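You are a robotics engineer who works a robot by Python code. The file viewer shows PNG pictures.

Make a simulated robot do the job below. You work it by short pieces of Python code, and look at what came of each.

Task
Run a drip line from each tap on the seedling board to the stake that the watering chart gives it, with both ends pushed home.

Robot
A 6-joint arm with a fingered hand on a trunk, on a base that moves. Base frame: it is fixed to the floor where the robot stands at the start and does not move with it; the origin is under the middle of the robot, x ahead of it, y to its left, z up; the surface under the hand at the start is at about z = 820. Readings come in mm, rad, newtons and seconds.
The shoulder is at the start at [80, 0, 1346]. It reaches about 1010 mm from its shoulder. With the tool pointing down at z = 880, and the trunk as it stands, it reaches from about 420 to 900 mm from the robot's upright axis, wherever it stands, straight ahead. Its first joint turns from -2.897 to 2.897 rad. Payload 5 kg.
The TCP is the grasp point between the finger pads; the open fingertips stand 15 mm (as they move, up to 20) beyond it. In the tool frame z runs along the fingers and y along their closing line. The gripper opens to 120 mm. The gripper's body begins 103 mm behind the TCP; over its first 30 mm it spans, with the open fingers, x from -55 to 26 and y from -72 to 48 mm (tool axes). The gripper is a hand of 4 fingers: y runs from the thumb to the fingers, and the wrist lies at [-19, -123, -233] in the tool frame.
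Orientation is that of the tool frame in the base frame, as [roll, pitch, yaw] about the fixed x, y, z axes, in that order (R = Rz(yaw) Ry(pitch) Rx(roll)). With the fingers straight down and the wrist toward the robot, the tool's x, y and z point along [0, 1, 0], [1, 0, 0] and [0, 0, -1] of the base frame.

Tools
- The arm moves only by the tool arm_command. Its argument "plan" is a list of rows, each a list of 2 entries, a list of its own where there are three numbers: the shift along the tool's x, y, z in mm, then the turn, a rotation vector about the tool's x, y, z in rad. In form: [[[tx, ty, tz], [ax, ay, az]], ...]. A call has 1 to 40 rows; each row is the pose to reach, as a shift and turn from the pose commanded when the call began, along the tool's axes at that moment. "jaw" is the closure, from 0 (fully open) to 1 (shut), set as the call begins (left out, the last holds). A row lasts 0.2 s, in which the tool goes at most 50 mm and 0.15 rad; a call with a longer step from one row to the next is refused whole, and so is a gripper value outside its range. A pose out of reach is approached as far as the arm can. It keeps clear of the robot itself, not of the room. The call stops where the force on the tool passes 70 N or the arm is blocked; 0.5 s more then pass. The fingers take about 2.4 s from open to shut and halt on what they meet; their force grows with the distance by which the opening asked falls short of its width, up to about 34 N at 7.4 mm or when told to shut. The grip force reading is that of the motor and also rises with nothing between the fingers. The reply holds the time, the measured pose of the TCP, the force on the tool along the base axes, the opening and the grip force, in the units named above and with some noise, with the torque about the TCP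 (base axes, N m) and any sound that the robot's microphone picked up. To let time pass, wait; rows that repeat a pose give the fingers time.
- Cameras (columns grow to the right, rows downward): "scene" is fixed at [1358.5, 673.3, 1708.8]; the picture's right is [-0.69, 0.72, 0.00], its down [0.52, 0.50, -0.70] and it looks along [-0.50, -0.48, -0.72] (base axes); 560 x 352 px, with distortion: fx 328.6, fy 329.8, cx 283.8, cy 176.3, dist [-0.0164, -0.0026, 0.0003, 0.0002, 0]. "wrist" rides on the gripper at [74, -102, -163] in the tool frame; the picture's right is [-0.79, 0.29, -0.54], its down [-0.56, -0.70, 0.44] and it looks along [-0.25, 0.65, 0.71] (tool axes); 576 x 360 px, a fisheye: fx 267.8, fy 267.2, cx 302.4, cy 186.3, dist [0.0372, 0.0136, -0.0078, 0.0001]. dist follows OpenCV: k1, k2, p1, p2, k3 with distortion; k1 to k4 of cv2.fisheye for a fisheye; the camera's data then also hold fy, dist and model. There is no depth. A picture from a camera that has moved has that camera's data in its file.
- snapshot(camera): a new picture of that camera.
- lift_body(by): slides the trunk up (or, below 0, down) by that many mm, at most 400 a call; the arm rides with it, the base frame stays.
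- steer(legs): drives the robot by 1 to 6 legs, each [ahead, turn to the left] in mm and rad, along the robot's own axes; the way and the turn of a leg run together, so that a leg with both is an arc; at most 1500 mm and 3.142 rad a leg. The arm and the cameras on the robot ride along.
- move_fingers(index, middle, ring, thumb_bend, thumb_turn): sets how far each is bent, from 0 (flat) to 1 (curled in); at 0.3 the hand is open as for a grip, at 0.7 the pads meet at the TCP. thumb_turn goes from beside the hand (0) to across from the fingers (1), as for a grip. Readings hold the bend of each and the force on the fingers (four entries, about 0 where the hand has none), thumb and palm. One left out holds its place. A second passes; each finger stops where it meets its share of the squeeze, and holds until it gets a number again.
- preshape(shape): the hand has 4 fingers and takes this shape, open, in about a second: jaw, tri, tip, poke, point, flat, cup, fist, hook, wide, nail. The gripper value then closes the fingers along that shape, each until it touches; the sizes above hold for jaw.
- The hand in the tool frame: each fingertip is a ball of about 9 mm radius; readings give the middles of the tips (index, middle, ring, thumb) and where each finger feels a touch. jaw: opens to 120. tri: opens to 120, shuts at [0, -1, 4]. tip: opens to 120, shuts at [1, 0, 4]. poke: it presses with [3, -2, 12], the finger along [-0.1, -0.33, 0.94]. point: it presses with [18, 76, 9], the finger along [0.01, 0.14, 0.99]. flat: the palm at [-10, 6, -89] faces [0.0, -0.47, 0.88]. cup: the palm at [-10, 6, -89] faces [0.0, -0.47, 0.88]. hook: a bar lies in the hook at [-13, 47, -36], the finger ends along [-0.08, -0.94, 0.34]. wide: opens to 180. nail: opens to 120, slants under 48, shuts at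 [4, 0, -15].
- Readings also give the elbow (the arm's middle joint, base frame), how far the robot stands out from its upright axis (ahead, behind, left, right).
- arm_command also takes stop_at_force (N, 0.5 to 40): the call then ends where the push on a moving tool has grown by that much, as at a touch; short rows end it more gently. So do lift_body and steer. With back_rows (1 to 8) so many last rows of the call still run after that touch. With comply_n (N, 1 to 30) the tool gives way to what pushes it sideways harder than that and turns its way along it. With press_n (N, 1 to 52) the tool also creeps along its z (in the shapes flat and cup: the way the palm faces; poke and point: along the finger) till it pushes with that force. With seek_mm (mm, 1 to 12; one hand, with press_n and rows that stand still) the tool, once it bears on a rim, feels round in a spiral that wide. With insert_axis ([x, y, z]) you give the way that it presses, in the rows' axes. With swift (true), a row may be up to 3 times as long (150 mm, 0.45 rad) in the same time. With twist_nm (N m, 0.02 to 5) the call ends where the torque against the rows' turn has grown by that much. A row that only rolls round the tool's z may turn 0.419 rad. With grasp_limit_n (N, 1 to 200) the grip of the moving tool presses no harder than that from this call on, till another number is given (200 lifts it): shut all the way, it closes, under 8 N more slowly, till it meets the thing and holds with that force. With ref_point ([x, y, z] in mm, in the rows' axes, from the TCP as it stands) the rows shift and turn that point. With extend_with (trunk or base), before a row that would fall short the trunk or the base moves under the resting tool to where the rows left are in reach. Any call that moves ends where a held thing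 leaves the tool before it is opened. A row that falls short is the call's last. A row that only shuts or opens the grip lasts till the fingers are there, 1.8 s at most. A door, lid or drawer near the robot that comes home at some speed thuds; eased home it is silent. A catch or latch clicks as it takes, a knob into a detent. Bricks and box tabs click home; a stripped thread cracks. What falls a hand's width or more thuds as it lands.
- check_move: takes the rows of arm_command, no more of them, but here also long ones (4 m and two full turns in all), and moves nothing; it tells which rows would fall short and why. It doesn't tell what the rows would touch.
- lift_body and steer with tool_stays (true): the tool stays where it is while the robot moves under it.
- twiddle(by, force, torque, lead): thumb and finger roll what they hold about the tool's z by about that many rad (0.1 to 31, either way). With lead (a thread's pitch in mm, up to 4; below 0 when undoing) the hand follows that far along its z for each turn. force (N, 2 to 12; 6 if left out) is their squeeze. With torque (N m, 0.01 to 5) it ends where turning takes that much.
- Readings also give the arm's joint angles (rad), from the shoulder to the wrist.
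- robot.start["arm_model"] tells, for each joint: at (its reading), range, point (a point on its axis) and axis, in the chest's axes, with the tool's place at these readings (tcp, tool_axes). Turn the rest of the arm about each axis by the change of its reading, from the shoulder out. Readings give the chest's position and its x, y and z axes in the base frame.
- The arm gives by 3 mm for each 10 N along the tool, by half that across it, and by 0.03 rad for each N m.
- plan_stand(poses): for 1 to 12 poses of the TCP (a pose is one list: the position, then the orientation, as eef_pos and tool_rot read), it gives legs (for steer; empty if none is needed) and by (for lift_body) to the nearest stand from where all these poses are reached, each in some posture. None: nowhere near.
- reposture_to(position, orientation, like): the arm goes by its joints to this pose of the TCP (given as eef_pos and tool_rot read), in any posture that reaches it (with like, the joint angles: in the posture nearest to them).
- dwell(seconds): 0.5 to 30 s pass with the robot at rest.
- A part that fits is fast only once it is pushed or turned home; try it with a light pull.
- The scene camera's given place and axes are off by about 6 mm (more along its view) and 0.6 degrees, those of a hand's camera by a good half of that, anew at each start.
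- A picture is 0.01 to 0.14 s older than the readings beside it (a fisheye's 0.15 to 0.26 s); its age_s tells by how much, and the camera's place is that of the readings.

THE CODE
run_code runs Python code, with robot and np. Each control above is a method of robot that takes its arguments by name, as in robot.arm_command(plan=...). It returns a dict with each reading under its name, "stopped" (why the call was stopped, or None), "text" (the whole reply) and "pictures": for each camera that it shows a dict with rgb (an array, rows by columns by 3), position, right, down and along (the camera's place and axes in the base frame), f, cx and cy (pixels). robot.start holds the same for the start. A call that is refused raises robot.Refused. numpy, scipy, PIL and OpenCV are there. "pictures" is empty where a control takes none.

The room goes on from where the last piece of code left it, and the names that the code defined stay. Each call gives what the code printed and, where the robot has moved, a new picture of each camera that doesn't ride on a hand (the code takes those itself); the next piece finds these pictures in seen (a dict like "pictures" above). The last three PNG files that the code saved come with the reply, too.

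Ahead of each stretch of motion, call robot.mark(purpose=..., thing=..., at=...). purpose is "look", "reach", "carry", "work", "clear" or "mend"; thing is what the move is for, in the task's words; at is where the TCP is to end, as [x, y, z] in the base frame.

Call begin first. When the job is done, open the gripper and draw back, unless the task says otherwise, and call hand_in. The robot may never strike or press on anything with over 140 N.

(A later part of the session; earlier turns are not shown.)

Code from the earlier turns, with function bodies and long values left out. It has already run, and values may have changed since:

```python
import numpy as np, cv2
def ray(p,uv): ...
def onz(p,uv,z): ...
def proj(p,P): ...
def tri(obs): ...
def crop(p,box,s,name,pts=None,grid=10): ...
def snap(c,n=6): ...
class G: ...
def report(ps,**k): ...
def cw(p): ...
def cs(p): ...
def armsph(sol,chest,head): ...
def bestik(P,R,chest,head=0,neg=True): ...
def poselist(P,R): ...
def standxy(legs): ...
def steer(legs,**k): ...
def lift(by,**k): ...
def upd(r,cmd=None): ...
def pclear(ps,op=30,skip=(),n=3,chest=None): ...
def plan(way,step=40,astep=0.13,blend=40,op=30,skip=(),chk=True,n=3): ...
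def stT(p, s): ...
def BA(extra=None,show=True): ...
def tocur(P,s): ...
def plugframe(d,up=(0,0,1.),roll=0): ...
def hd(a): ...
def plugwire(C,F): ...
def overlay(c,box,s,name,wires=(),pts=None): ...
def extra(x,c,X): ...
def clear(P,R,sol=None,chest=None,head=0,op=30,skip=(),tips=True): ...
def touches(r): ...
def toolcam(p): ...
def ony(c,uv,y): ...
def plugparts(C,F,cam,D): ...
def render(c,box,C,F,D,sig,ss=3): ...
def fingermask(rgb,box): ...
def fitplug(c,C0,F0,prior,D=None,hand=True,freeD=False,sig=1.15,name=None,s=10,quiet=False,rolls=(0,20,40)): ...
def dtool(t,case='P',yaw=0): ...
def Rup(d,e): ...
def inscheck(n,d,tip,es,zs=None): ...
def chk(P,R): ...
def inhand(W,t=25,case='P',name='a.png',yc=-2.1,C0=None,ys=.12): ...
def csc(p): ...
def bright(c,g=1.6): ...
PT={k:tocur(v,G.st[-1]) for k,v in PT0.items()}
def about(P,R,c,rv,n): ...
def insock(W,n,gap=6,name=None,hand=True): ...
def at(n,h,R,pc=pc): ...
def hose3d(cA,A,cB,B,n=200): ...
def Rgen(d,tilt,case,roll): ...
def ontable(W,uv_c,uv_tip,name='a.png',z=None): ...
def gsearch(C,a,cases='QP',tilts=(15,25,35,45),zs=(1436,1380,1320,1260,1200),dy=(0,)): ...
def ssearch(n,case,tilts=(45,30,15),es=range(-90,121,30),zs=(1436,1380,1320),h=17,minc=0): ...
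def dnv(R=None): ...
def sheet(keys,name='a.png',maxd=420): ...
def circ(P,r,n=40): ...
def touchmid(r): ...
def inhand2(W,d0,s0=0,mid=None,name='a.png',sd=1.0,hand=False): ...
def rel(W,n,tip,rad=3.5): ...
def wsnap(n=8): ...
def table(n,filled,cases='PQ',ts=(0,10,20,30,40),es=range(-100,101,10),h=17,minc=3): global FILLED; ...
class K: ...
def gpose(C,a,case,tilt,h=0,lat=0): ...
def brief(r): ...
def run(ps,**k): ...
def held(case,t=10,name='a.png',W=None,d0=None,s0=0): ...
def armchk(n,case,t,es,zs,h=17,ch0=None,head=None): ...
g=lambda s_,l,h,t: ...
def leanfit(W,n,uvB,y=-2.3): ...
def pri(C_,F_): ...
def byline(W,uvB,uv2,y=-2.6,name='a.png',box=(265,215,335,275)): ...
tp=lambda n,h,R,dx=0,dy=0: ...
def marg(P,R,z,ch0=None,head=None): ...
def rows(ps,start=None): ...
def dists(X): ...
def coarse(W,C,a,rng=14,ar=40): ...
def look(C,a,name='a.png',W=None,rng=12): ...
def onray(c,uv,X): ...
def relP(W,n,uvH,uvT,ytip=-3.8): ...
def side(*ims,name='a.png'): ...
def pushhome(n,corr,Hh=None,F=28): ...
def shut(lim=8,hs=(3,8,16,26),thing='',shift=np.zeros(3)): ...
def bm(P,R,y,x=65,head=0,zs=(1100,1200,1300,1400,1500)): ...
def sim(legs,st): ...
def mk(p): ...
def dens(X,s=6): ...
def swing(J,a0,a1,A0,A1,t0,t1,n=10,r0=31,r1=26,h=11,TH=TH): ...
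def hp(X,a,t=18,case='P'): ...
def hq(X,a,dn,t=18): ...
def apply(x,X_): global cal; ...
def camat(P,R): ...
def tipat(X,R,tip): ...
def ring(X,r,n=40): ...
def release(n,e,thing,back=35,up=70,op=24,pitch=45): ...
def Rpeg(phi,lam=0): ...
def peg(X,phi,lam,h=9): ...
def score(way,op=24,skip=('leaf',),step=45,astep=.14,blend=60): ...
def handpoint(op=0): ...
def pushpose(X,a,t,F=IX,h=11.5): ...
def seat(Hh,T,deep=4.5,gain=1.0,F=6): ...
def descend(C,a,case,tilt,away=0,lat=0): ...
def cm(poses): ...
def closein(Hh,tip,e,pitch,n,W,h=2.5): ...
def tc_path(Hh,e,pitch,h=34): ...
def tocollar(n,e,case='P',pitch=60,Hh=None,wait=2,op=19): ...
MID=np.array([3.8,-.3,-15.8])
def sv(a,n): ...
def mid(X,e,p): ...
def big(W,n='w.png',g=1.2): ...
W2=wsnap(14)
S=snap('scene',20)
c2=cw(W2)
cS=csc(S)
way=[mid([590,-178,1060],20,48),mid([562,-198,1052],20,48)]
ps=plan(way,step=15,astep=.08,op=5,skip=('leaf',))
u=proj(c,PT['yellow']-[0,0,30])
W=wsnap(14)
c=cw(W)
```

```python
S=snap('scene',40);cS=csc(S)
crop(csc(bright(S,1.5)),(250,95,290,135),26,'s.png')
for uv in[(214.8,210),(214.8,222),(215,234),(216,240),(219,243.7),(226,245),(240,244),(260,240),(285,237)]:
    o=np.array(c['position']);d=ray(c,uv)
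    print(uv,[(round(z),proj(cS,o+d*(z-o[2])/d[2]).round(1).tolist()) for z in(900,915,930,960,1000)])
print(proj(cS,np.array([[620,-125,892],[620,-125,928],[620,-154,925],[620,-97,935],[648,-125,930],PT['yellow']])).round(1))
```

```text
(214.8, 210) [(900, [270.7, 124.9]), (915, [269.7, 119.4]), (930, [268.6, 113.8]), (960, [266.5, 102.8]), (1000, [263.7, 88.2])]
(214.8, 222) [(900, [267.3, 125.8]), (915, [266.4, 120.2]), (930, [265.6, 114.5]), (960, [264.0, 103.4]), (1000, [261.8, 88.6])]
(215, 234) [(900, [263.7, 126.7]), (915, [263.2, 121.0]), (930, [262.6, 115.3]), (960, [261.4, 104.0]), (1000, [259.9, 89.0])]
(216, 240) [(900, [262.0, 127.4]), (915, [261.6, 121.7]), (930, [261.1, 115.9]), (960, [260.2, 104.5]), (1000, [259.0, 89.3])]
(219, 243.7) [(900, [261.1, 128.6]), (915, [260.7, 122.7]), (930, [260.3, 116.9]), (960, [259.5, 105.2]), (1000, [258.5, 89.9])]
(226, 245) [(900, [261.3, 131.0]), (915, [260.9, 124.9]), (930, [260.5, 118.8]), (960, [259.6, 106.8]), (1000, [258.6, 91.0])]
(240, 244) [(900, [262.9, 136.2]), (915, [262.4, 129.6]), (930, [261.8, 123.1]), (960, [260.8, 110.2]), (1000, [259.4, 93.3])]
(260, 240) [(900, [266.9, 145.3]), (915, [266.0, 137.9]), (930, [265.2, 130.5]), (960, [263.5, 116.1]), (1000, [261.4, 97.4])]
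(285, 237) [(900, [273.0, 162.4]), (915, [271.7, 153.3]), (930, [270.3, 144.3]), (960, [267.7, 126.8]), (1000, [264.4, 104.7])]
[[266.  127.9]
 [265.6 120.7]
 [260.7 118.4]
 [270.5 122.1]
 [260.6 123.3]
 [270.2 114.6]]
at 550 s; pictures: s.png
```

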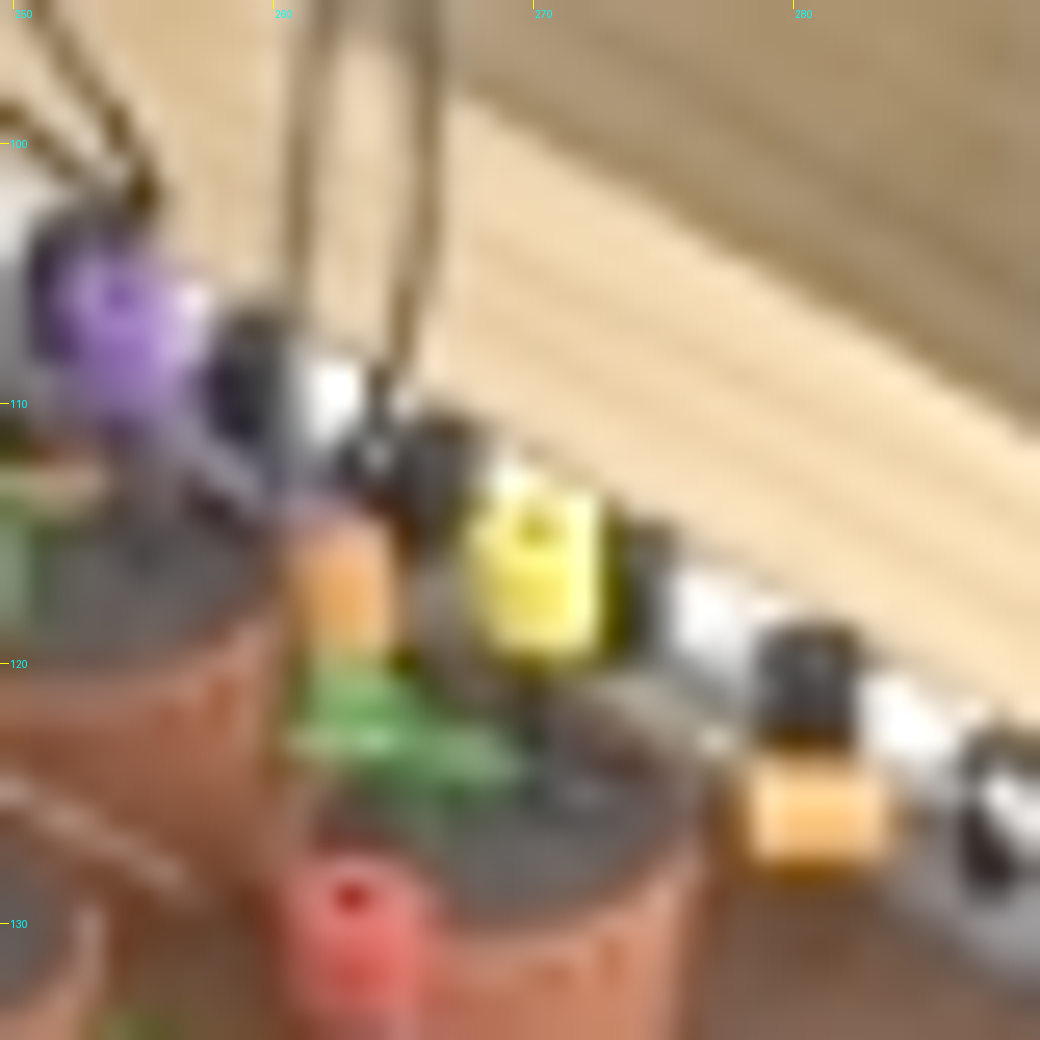

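```python
way=[mid([562,-235,1030],20,48),mid([556,-258,1011],20,48)]
ps=plan(way,step=15,astep=.08,op=5,skip=('leaf',))
robot.mark(purpose='mend',thing='drip line for tap 6 (free it from the leaf)',at=ps[-1][0].round().tolist())
r=run(ps,stop_at_force=3)
W=wsnap(8);big(W);c=cw(bright(W,1.3));u=proj(c,PT['yellow']-[0,0,30]);crop(c,(u[0]-45,u[1]-45,u[0]+45,u[1]+45),11,'a.png')
```

```text
rows 6 margin 0.27 maxdq 0.04 elbow zmin 988 qend [-0.09  0.04  0.    2.27  0.82 -1.71 -1.72]
  clear [(31.5, 'h_C', 'hand', 5), (67.6, 'purple', 'hand', 5), (67.8, 'white', 'hand', 5)]
t 555.8 P [566.8, -251.2, 1003.4] F [-1.4, -0.6, 0.7] w 0.0 ff 0.0 0.0 []
at 556 s; pictures: scene, w.png, a.png
```

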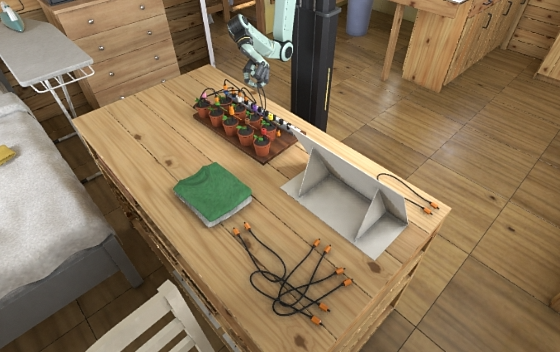

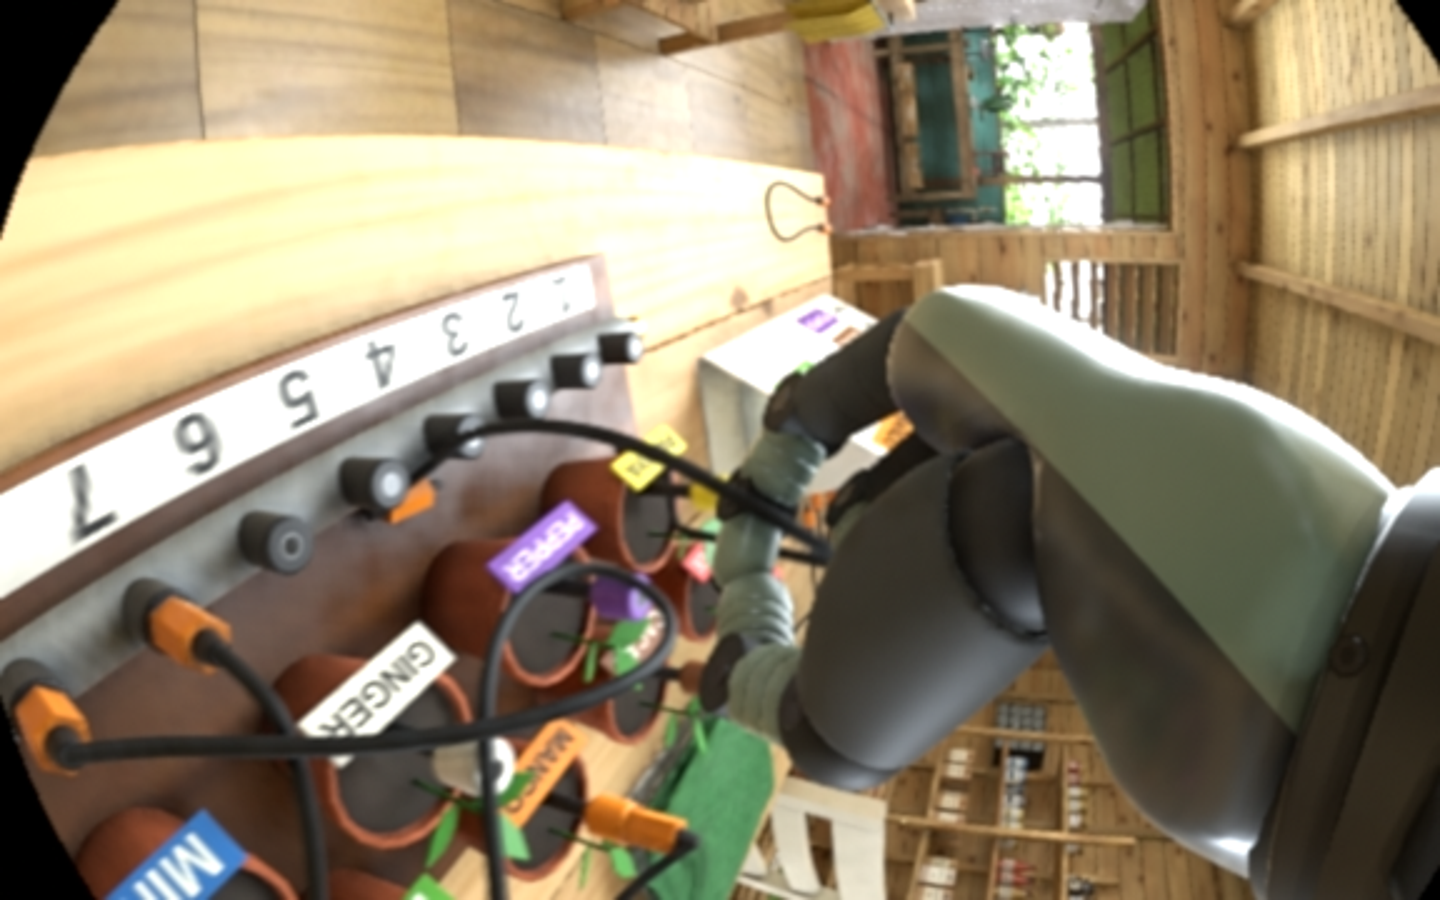

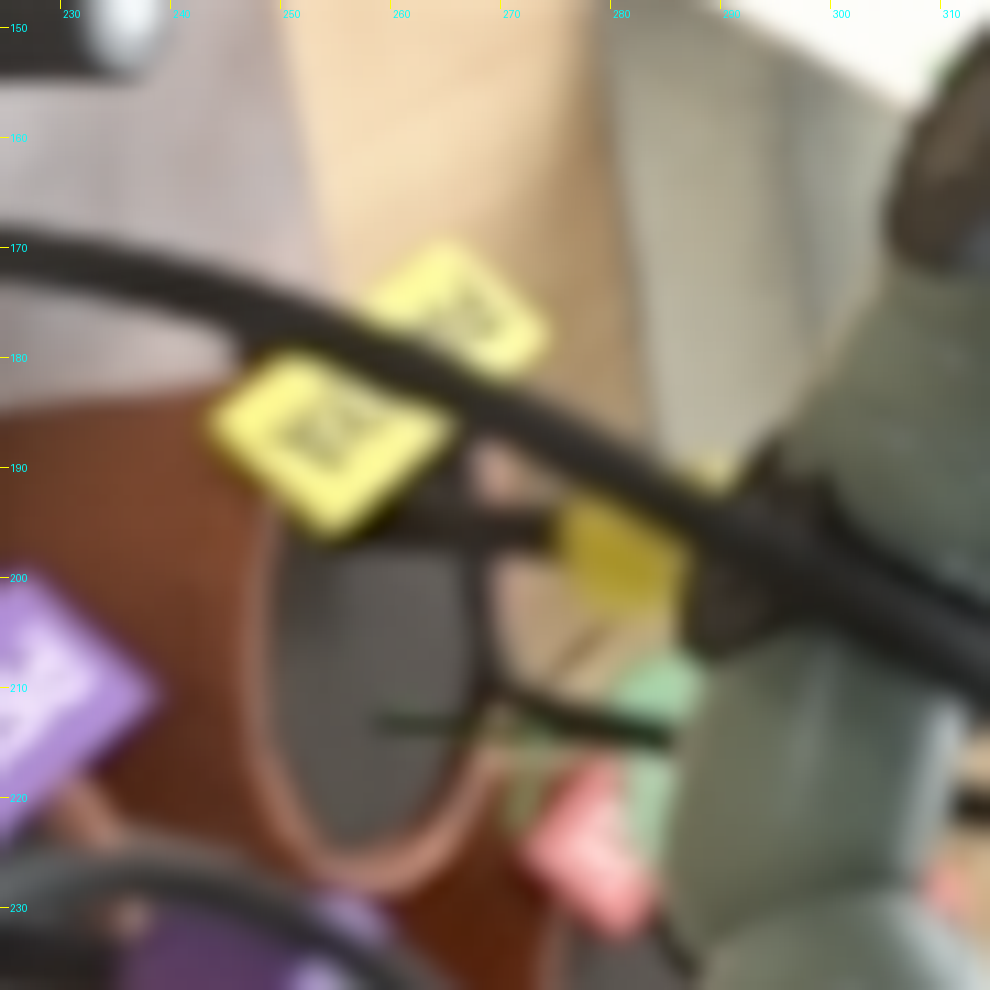

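```python
way=[mid([572,-205,1052],20,48),mid([600,-150,1078],20,48),mid([610,-95,1080],20,48),mid([605,-45,1072],22,46)]
ps=plan(way,step=20,astep=.08,op=5,skip=('leaf',))
robot.mark(purpose='mend',thing='drip line for tap 6 (bring it round the stake)',at=ps[-1][0].round().tolist())
r=run(ps,stop_at_force=3)
W=wsnap(8);big(W);c=cw(bright(W,1.3));u=proj(c,PT['yellow']-[0,0,30]);crop(c,(max(u[0]-55,0),u[1]-55,u[0]+55,u[1]+55),9,'a.png')
S=snap('scene',12);crop(csc(bright(S,1.2)),(245,70,325,150),12,'s.png')
```

```text
rows 14 margin 0.29 maxdq 0.04 elbow zmin 989 qend [-0.57  0.36  0.    2.01  0.53 -1.54 -1.45]
  clear [(37.4, 'h_C', 'hand', 0), (70.0, 'purple', 'hand', 0), (74.2, 'white', 'hand', 0)]
t 568.2 P [616.6, -38.0, 1064.3] F [0.4, 0.1, -0.1] w 0.0 ff 0.0 0.0 []
at 570 s; pictures: scene, w.png, a.png, s.png
```

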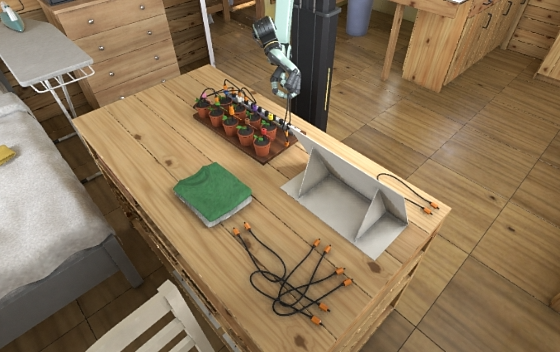

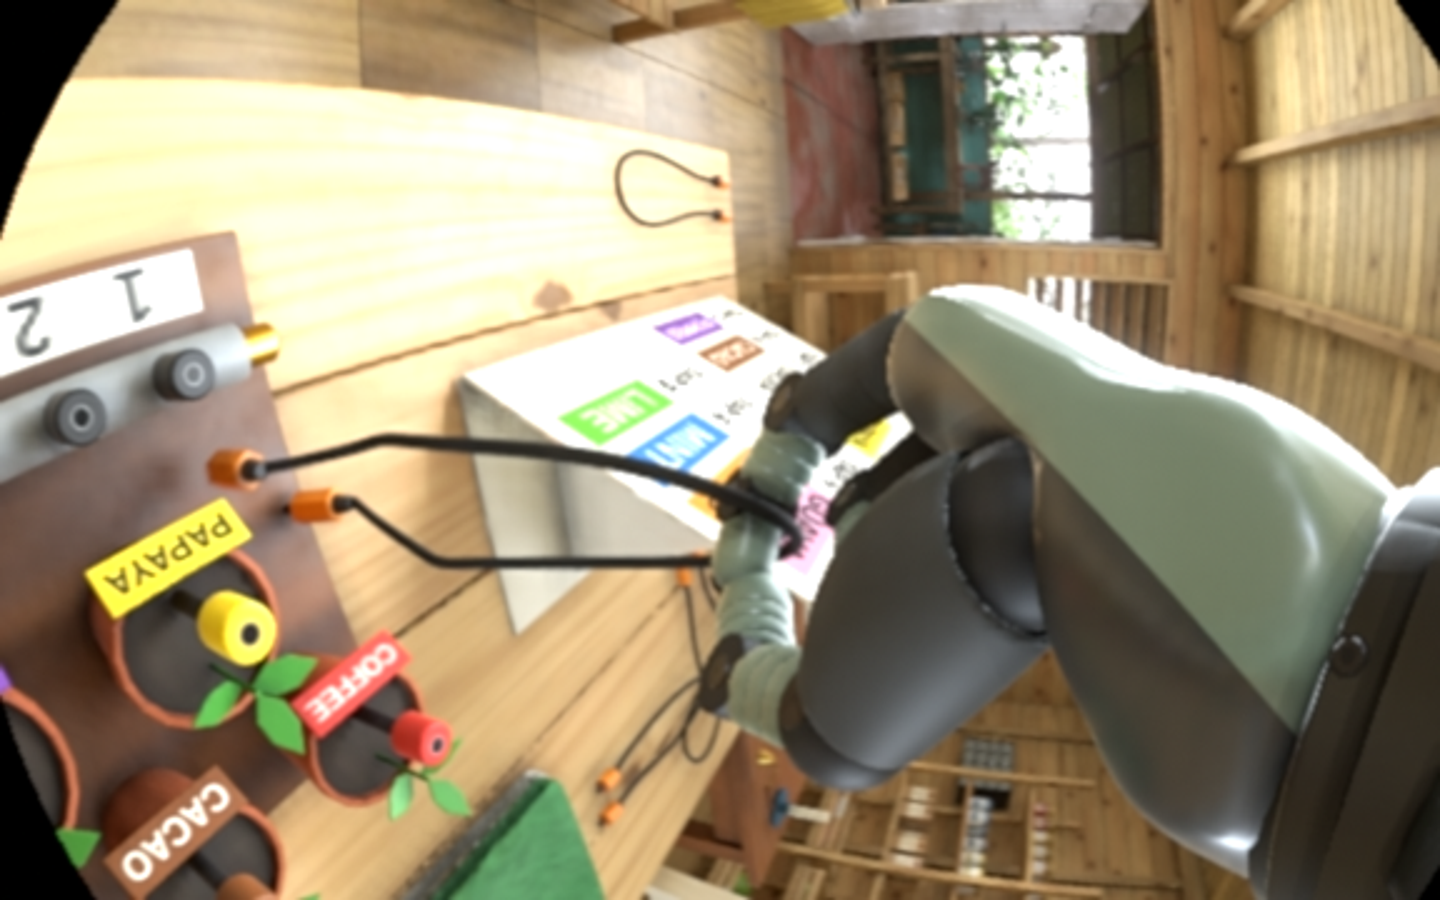

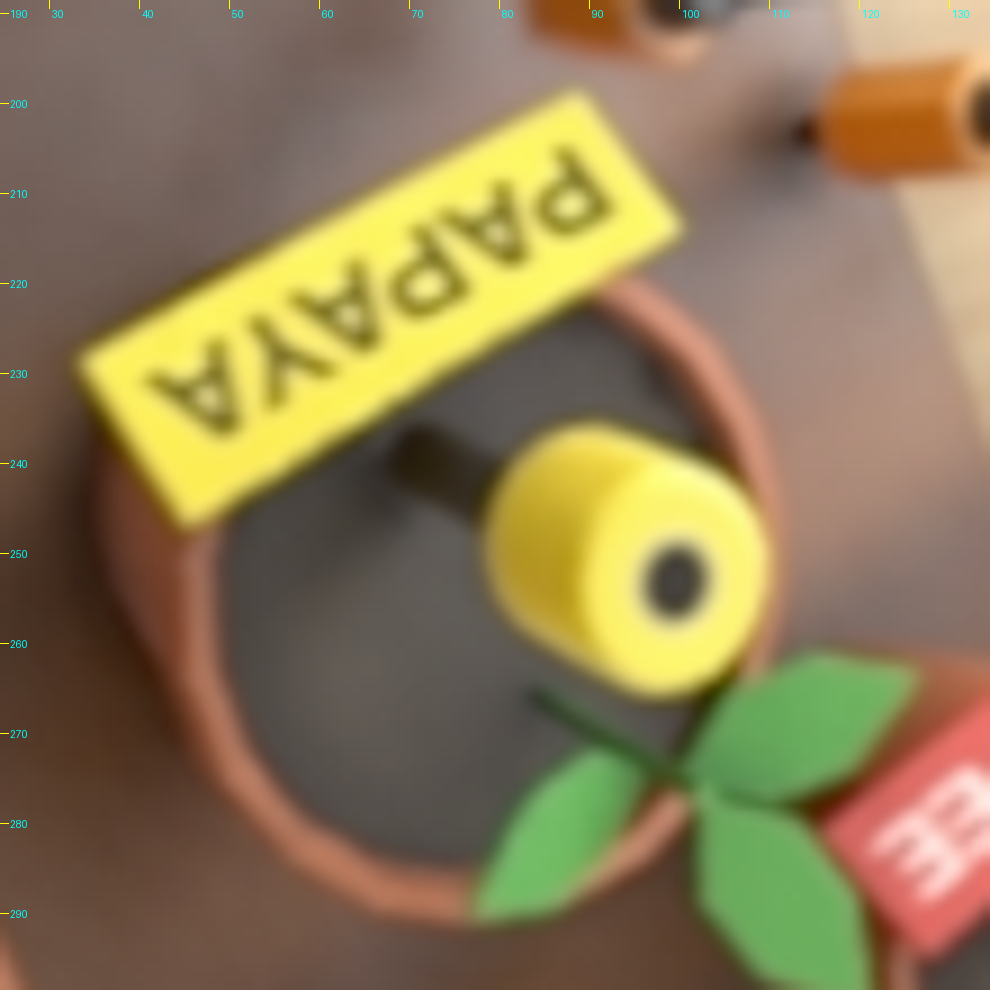

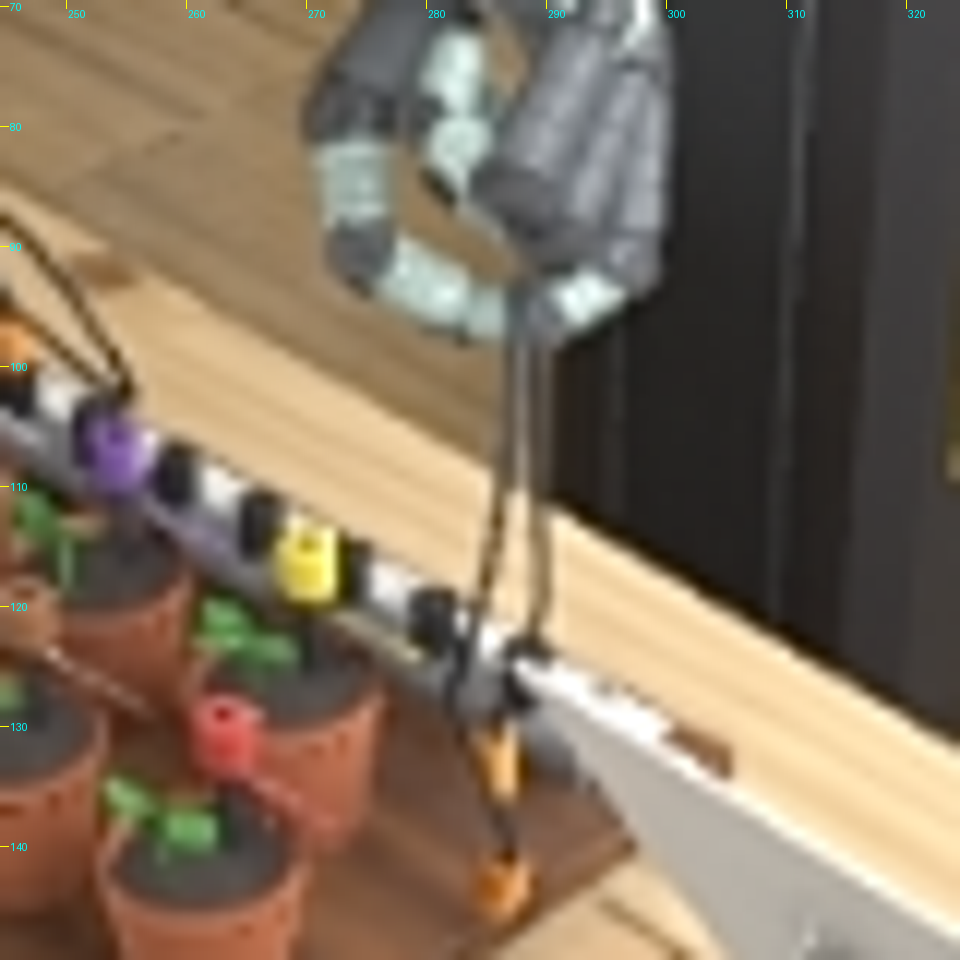

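```python
cS=csc(S)
print([onz(cS,uv,820.5).round().tolist() for uv in[(210.5,64),(451,208)]])
for X in([445,-100,900],[460,-50,955],[500,130,1056]):
  for p in(30,45,60):
    o=[]
    for e in range(-60,61,20):
        P,R=mid(X,e,p);s=bestik(P,R,G.chest,G.head)
        o.append('%d:%s'%(e,'x' if s is None else '%.2f/q2 %.2f/%d'%(s[1],s[0][1],clear(P,R,s,G.chest,G.head,20,('leaf',))[0][0])))
    print(X,p,o)
```

```text
[[356.0, -861.0, 820.0], [430.0, 602.0, 820.0]]
[445, -100, 900] 30 ['-60:0.27/q2 0.16/37', '-40:0.56/q2 -0.02/47', '-20:0.57/q2 -0.19/56', '0:0.46/q2 -0.32/59', '20:0.44/q2 -0.34/55', '40:0.51/q2 -0.25/42', '60:0.49/q2 -0.09/33']
[445, -100, 900] 45 ['-60:0.30/q2 0.11/37', '-40:0.57/q2 -0.04/47', '-20:0.46/q2 -0.17/56', '0:0.40/q2 -0.25/59', '20:0.41/q2 -0.23/54', '40:0.49/q2 -0.14/42', '60:0.36/q2 0.00/33']
[445, -100, 900] 60 ['-60:0.35/q2 0.06/37', '-40:0.49/q2 -0.05/46', '-20:0.41/q2 -0.13/56', '0:0.40/q2 -0.14/59', '20:0.44/q2 -0.09/53', '40:0.41/q2 0.00/41', '60:0.18/q2 0.12/33']
[460, -50, 955] 30 ['-60:0.23/q2 0.31/84', '-40:0.50/q2 0.13/87', '-20:0.55/q2 -0.03/87', '0:0.43/q2 -0.16/84', '20:0.40/q2 -0.20/80', '40:0.46/q2 -0.13/74', '60:0.53/q2 0.02/71']
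[460, -50, 955] 45 ['-60:0.24/q2 0.27/83', '-40:0.47/q2 0.13/87', '-20:0.47/q2 0.00/87', '0:0.38/q2 -0.07/83', '20:0.39/q2 -0.07/80', '40:0.47/q2 0.01/75', '60:0.34/q2 0.13/73']
[460, -50, 955] 60 ['-60:0.25/q2 0.23/83', '-40:0.44/q2 0.12/87', '-20:0.43/q2 0.05/87', '0:0.40/q2 0.03/83', '20:0.45/q2 0.07/79', '40:0.35/q2 0.15/75', '60:0.15/q2 0.26/73']
[500, 130, 1056] 30 ['-60:0.28/q2 0.89/99', '-40:0.49/q2 0.65/99', '-20:0.72/q2 0.48/99', '0:0.76/q2 0.36/99', '20:0.67/q2 0.30/99', '40:0.71/q2 0.33/99', '60:0.65/q2 0.43/99']
[500, 130, 1056] 45 ['-60:0.27/q2 0.81/99', '-40:0.44/q2 0.64/99', '-20:0.60/q2 0.52/99', '0:0.69/q2 0.44/99', '20:0.70/q2 0.42/99', '40:0.61/q2 0.46/99', '60:0.45/q2 0.56/99']
[500, 130, 1056] 60 ['-60:0.26/q2 0.75/99', '-40:0.39/q2 0.64/99', '-20:0.49/q2 0.56/99', '0:0.53/q2 0.53/99', '20:0.50/q2 0.54/99', '40:0.40/q2 0.60/99', '60:0.27/q2 0.70/99']
at 570 s; pictures: none, as the robot has not moved
```

```python
way=[mid([560,30,1092],14,46),mid([508,128,1085],5,48),mid([503,130,1054],5,48),mid([492,75,1038],5,48),mid([476,10,1003],5,50),mid([460,-50,953],5,52),mid([447,-95,905],5,54),mid([442,-108,868],5,55)]
ps=plan(way,step=30,astep=.1,blend=20,op=5,skip=('leaf',))
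robot.mark(purpose='mend',thing='drip line for tap 6 (lay it out on the table)',at=ps[-1][0].round().tolist())
r=run(ps)
W=wsnap(8);big(W)
S=snap('scene',12);crop(csc(bright(S,1.0)),(260,80,380,180),10,'s.png')
```

```text
rows 20 margin 0.38 maxdq 0.10 elbow zmin 984 qend [-0.81 -0.22  0.    2.11  0.19 -1.06 -1.1 ]
  clear [(32.7, 'board', 'hand', 19), (52.5, 'table', 'hand', 19), (58.6, 't1', 'hand', 19)]
t 576.0 P [452.6, -106.2, 858.9] F [-0.3, -0.3, -0.4] w 0.0 ff 0.1 0.0 []
at 579 s; pictures: scene, w.png, s.png
```

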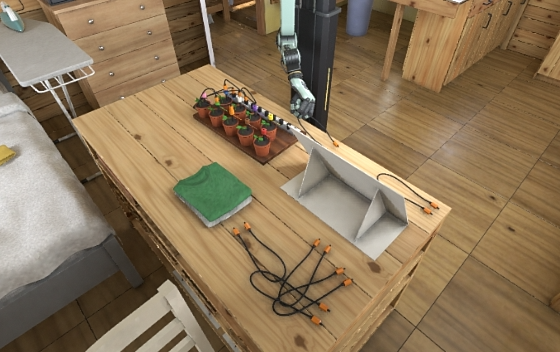

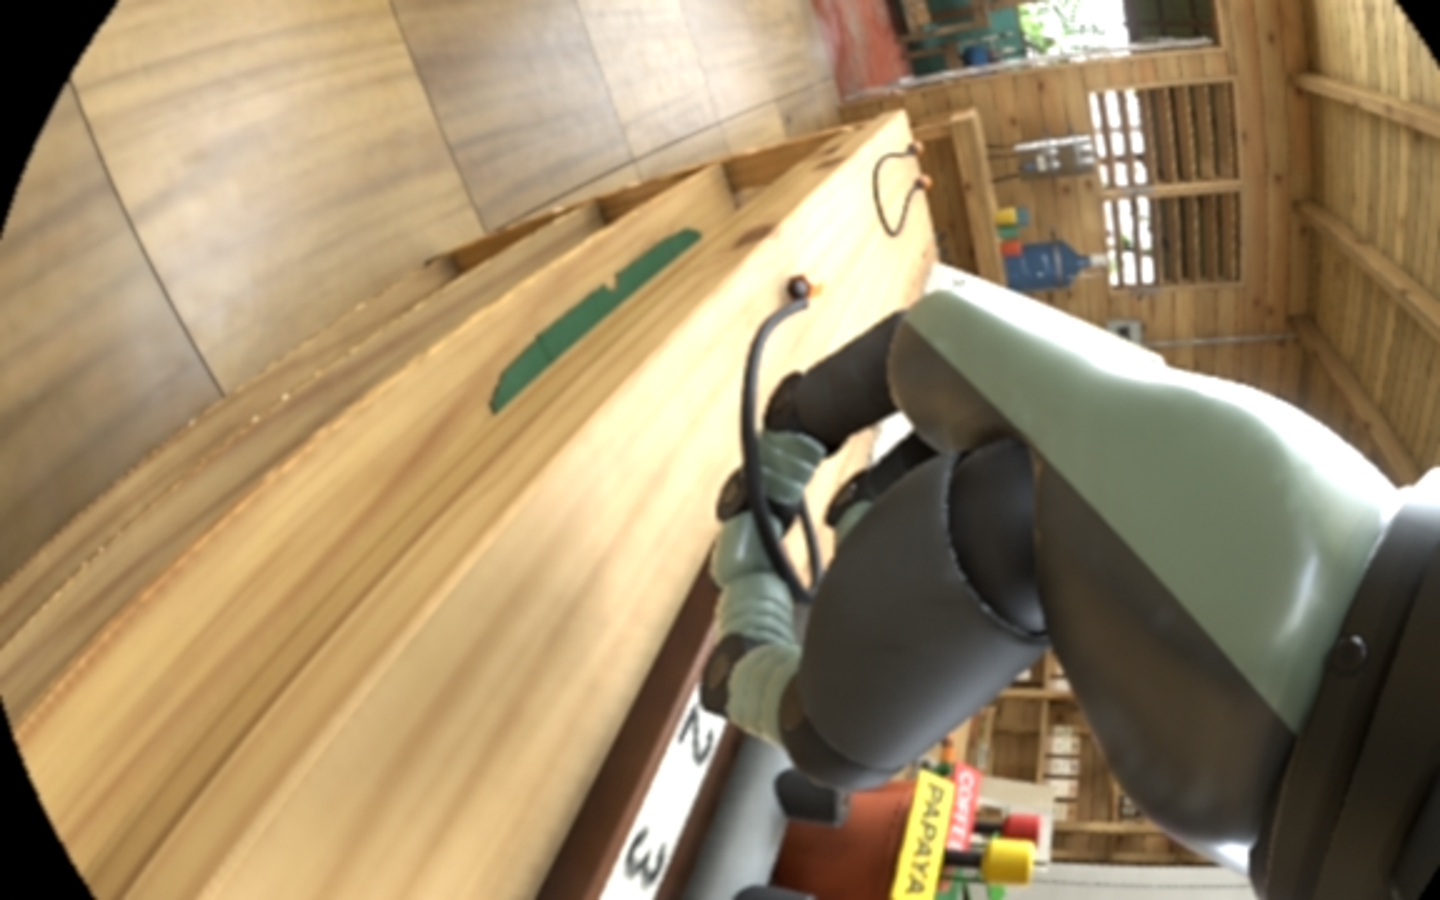

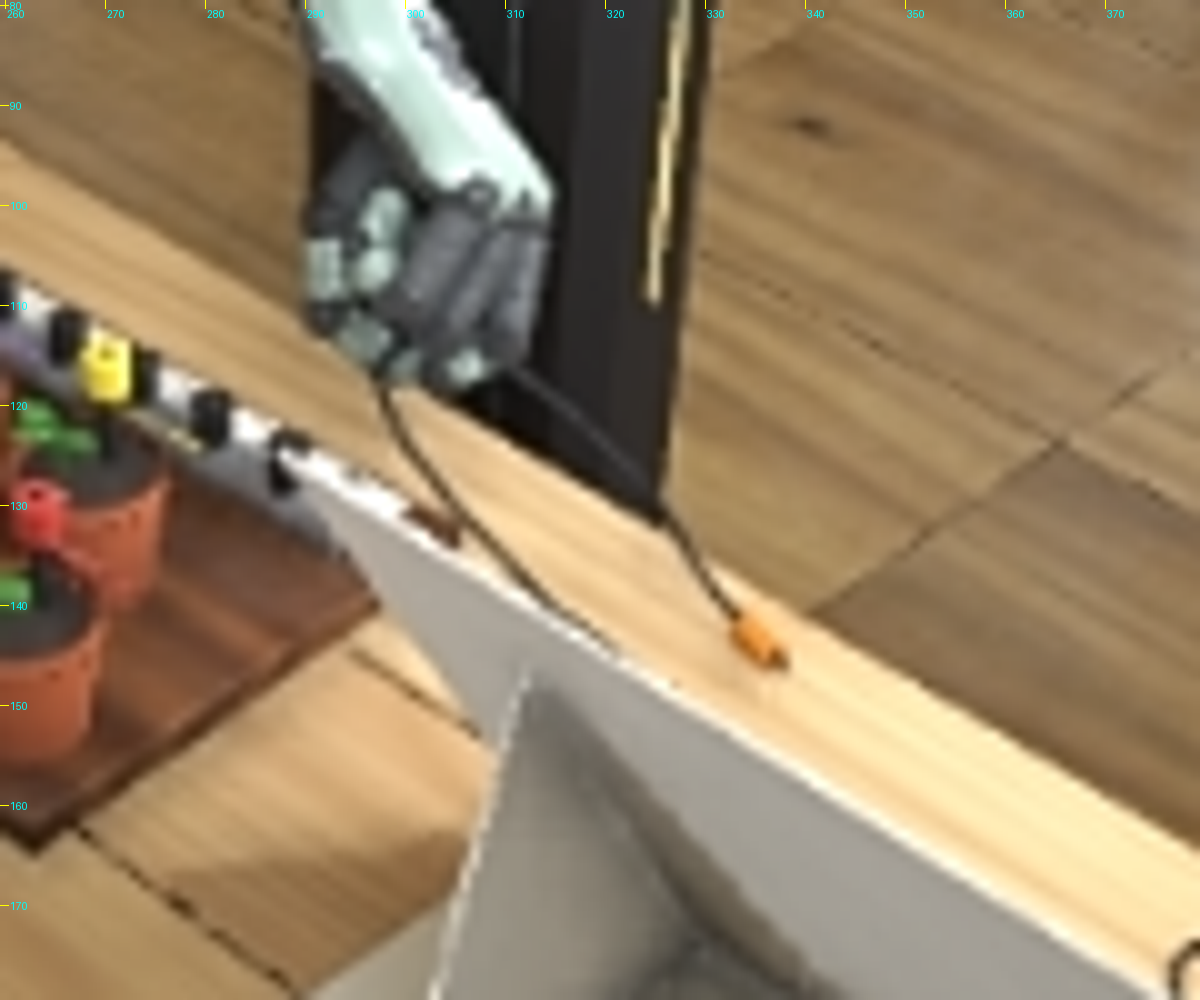

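```python
cS=csc(S);print(onz(cS,(335,144),827.3))
way=[mid([442,-106,862],5,55),mid([442,-102,858],5,55),mid([442,-100,858],5,55),mid([442,-98,862],5,55),mid([442,-96,885],5,55),mid([446,-88,920],10,55)]
print(report(way),cm(way));pclear(way,60,('leaf',))
robot.mark(purpose='clear',thing='drip line for tap 6',at=way[-1][0].round().tolist())
r=run(way,jaw=1-60/120)
W=wsnap(8);big(W,g=1)
S=snap('scene',12);crop(csc(bright(S,1.0)),(260,80,380,180),10,'s.png')
```

```text
[440.49 101.24 827.3 ]
rows 6 margin 0.37 maxdq 0.13 elbow zmin 984 qend [-0.8  -0.13  0.    2.2   0.25 -1.24 -1.15]
True ok
  clear [(24.0, 'board', 'hand', 1), (42.5, 'table', 'hand', 1), (54.5, 't1', 'hand', 1)]
t 582.2 P [455.0, -85.1, 912.4] F [-0.1, -0.5, 0.3] w 59.8 ff 0.1 0.0 []
at 582 s; pictures: scene, w.png, s.png
```

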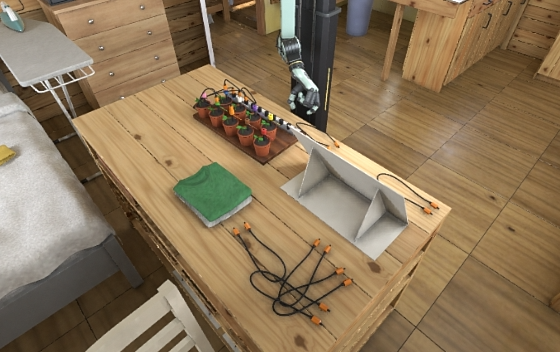

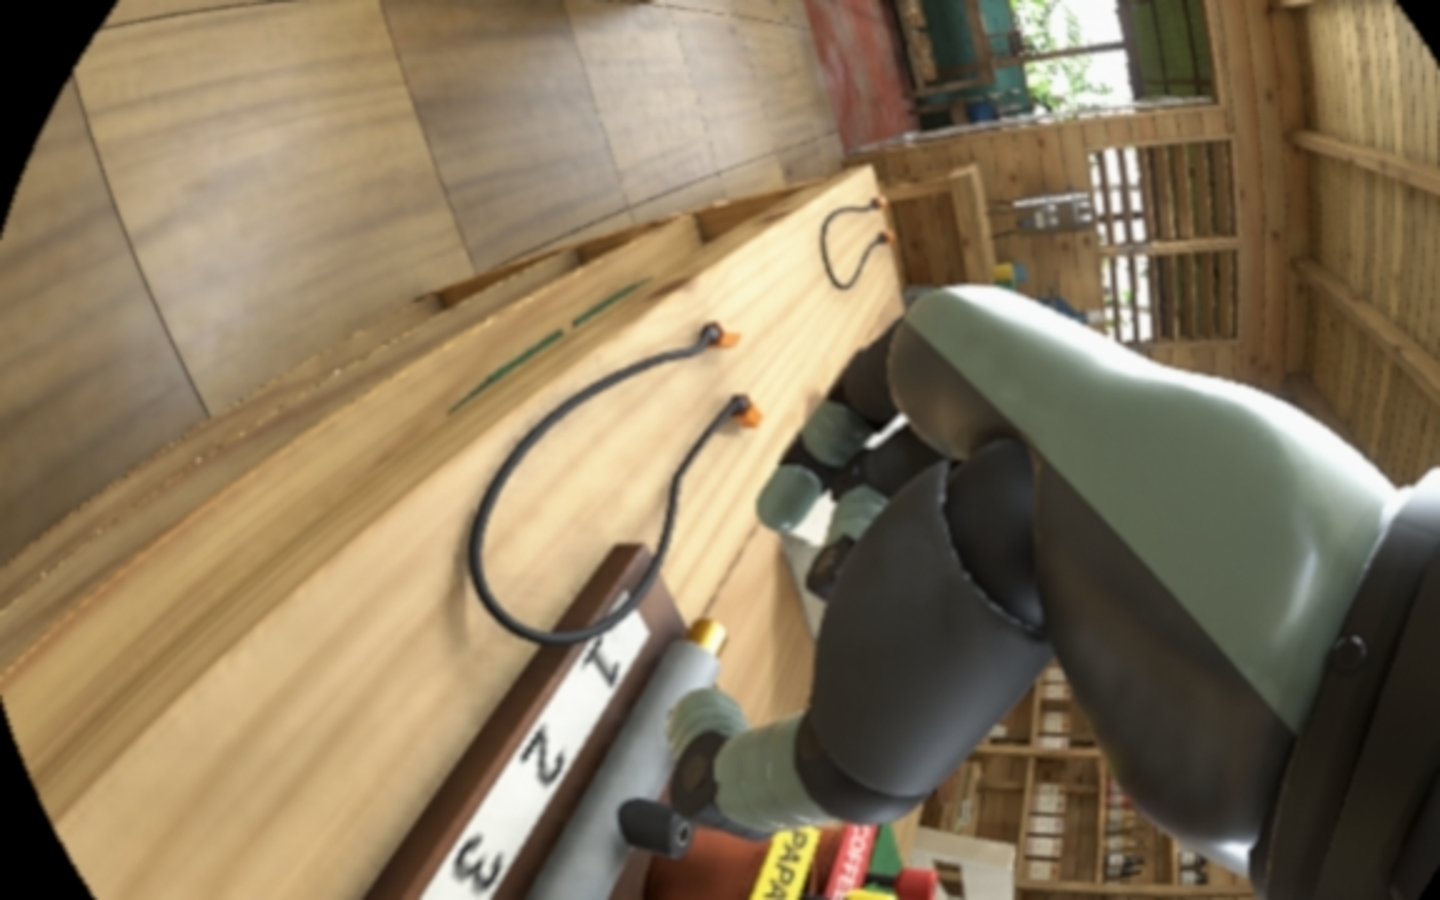

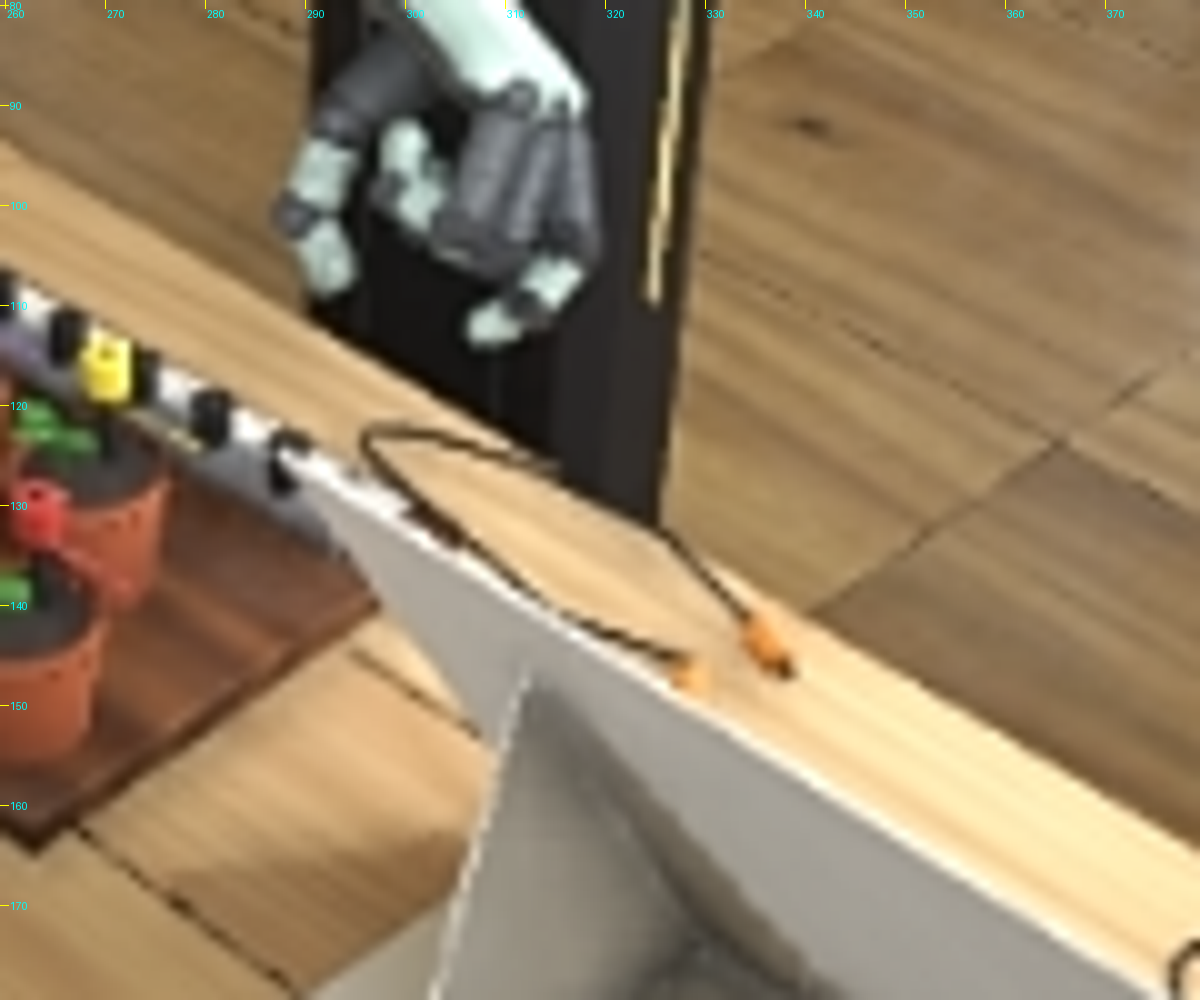

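```python
W=wsnap(12);c=cw(W);crop(cw(bright(W,.9)),(260,115,330,185),13,'a.png')
print(onz(c,(298,165),827.3),onz(c,(288,134),827.3),onz(cS,(328,147.5),827.3))
```

```text
[488.   100.92 827.3 ] [438.91 103.38 827.3 ] [478.37  93.86 827.3 ]
at 582 s; pictures: a.png
```

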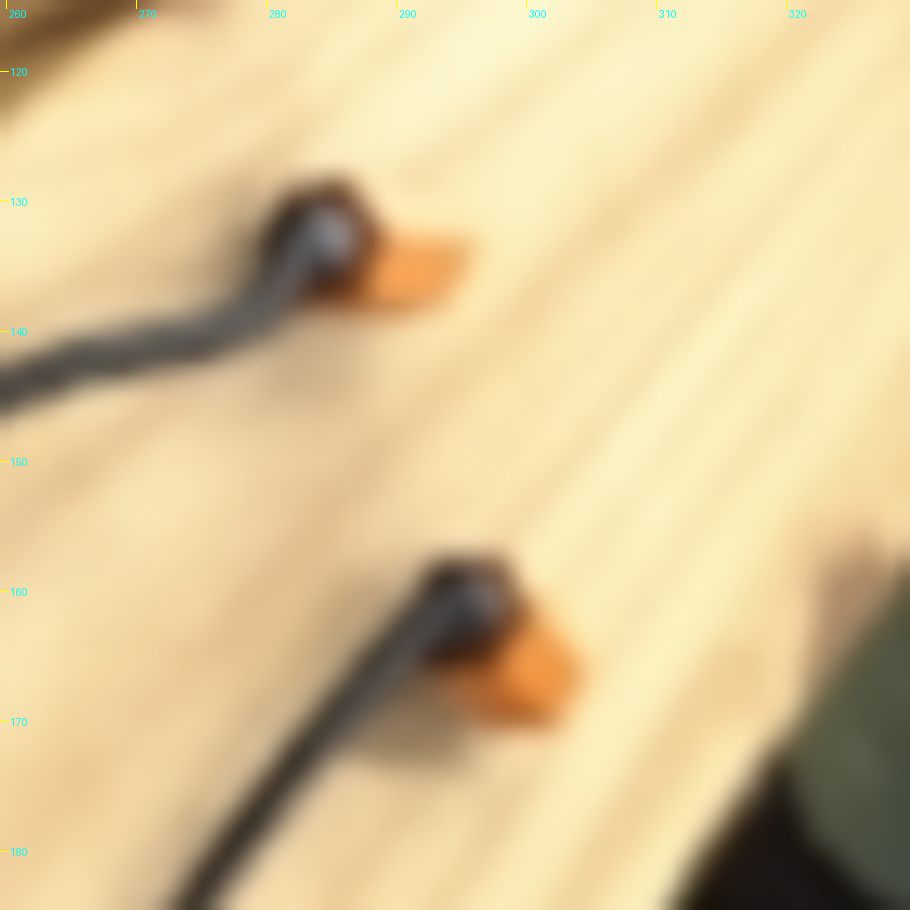

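```python
print(onz(c,(295.5,160.5),827.3),onz(c,(301,166.5),827.3),onz(c,(284.5,132.5),827.3),onz(c,(293,136),827.3))
C2,a2=ontable(W,(298.5,164),(303,169),'a.png');C1,a1=ontable(W,(289,134.5),(297,138),'w.png')
print(onz(cS,(333.5,141),827.3),onz(cS,(337.7,146),827.3),onz(cS,(327.5,145.5),827.3))
for t in(15,20,25,30):
    P,R=gpose(C2,a2,'P',t);s=bestik(P,R,G.chest,G.head);print(t,None if s is None else (round(s[1],2),s[0].round(2)),clear(P,R,s,G.chest,G.head,26,('leaf',))[:3])
```

```text
[478.97  98.43 827.3 ] [494.72 107.9  827.3 ] [433.09  95.67 827.3 ] [447.51 115.16 827.3 ]
cost 0.091 [486.4  100.48 827.29] heading 43.5 slope -0.07
cost 0.094 [437.77 102.33 827.31] heading 65.1 slope -0.01
[429.16  84.65 827.3 ] [443.05 117.26 827.3 ] [469.74  84.42 827.3 ]
15 (np.float64(0.36), array([-1.26,  0.62,  0.  ,  0.92, -0.68, -1.65,  2.13])) [(16.8, 'table', 'hand'), (61.6, 'board', 'hand'), (65.6, 'chart', 'hand')]
20 (np.float64(0.4), array([-1.27,  0.57,  0.  ,  0.99, -0.72, -1.61,  2.18])) [(13.2, 'table', 'hand'), (59.6, 'board', 'hand'), (66.2, 'chart', 'hand')]
25 (np.float64(0.44), array([-1.28,  0.52,  0.  ,  1.05, -0.76, -1.57,  2.23])) [(8.9, 'table', 'hand'), (56.9, 'board', 'hand'), (66.8, 'chart', 'hand')]
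30 (np.float64(0.49), array([-1.3 ,  0.48,  0.  ,  1.08, -0.81, -1.52,  2.3 ])) [(4.4, 'table', 'hand'), (53.5, 'board', 'hand'), (67.3, 'chart', 'hand')]
at 582 s; pictures: a.png, w.png
```

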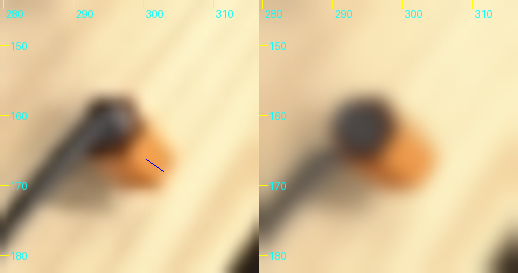

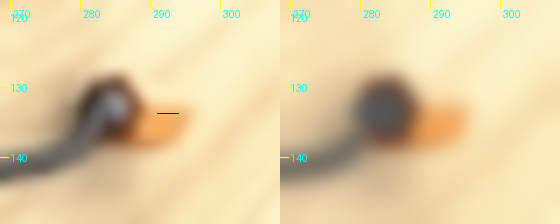

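```python
way=[mid([460,-20,945],25,62),gpose(C2,a2,'P',18,60,12),gpose(C2,a2,'P',18,28,12)]
ps=plan(way,op=30,skip=('leaf',))
robot.mark(purpose='reach',thing='drip line for tap 6 (first plug)',at=gpose(C2,a2,'P',18)[0].round().tolist())
r=run(ps+[ps[-1]],jaw=1-26/120)
C2,a2=look(C2,a2);crop(bright(K.W,1.0),(230,170,350,290),7,'w.png')
```

```text
rows 26 margin 0.27 maxdq 0.20 elbow zmin 984 qend [-1.28  0.6   0.    1.03 -0.71 -1.69  2.12]
  clear [(42.8, 'table', 'hand', 25), (65.0, 't1', 'hand', 0), (67.9, 't2', 'hand', 0)]
t 587.8 P [477.7, 109.2, 844.6] F [-0.2, 0.4, -0.4] w 26.8 ff 0.0 0.0 [] 
cost 0.100 [485.87 106.59 827.26] heading 41.9 slope -0.10
at 588 s; pictures: scene, a.png, w.png
```

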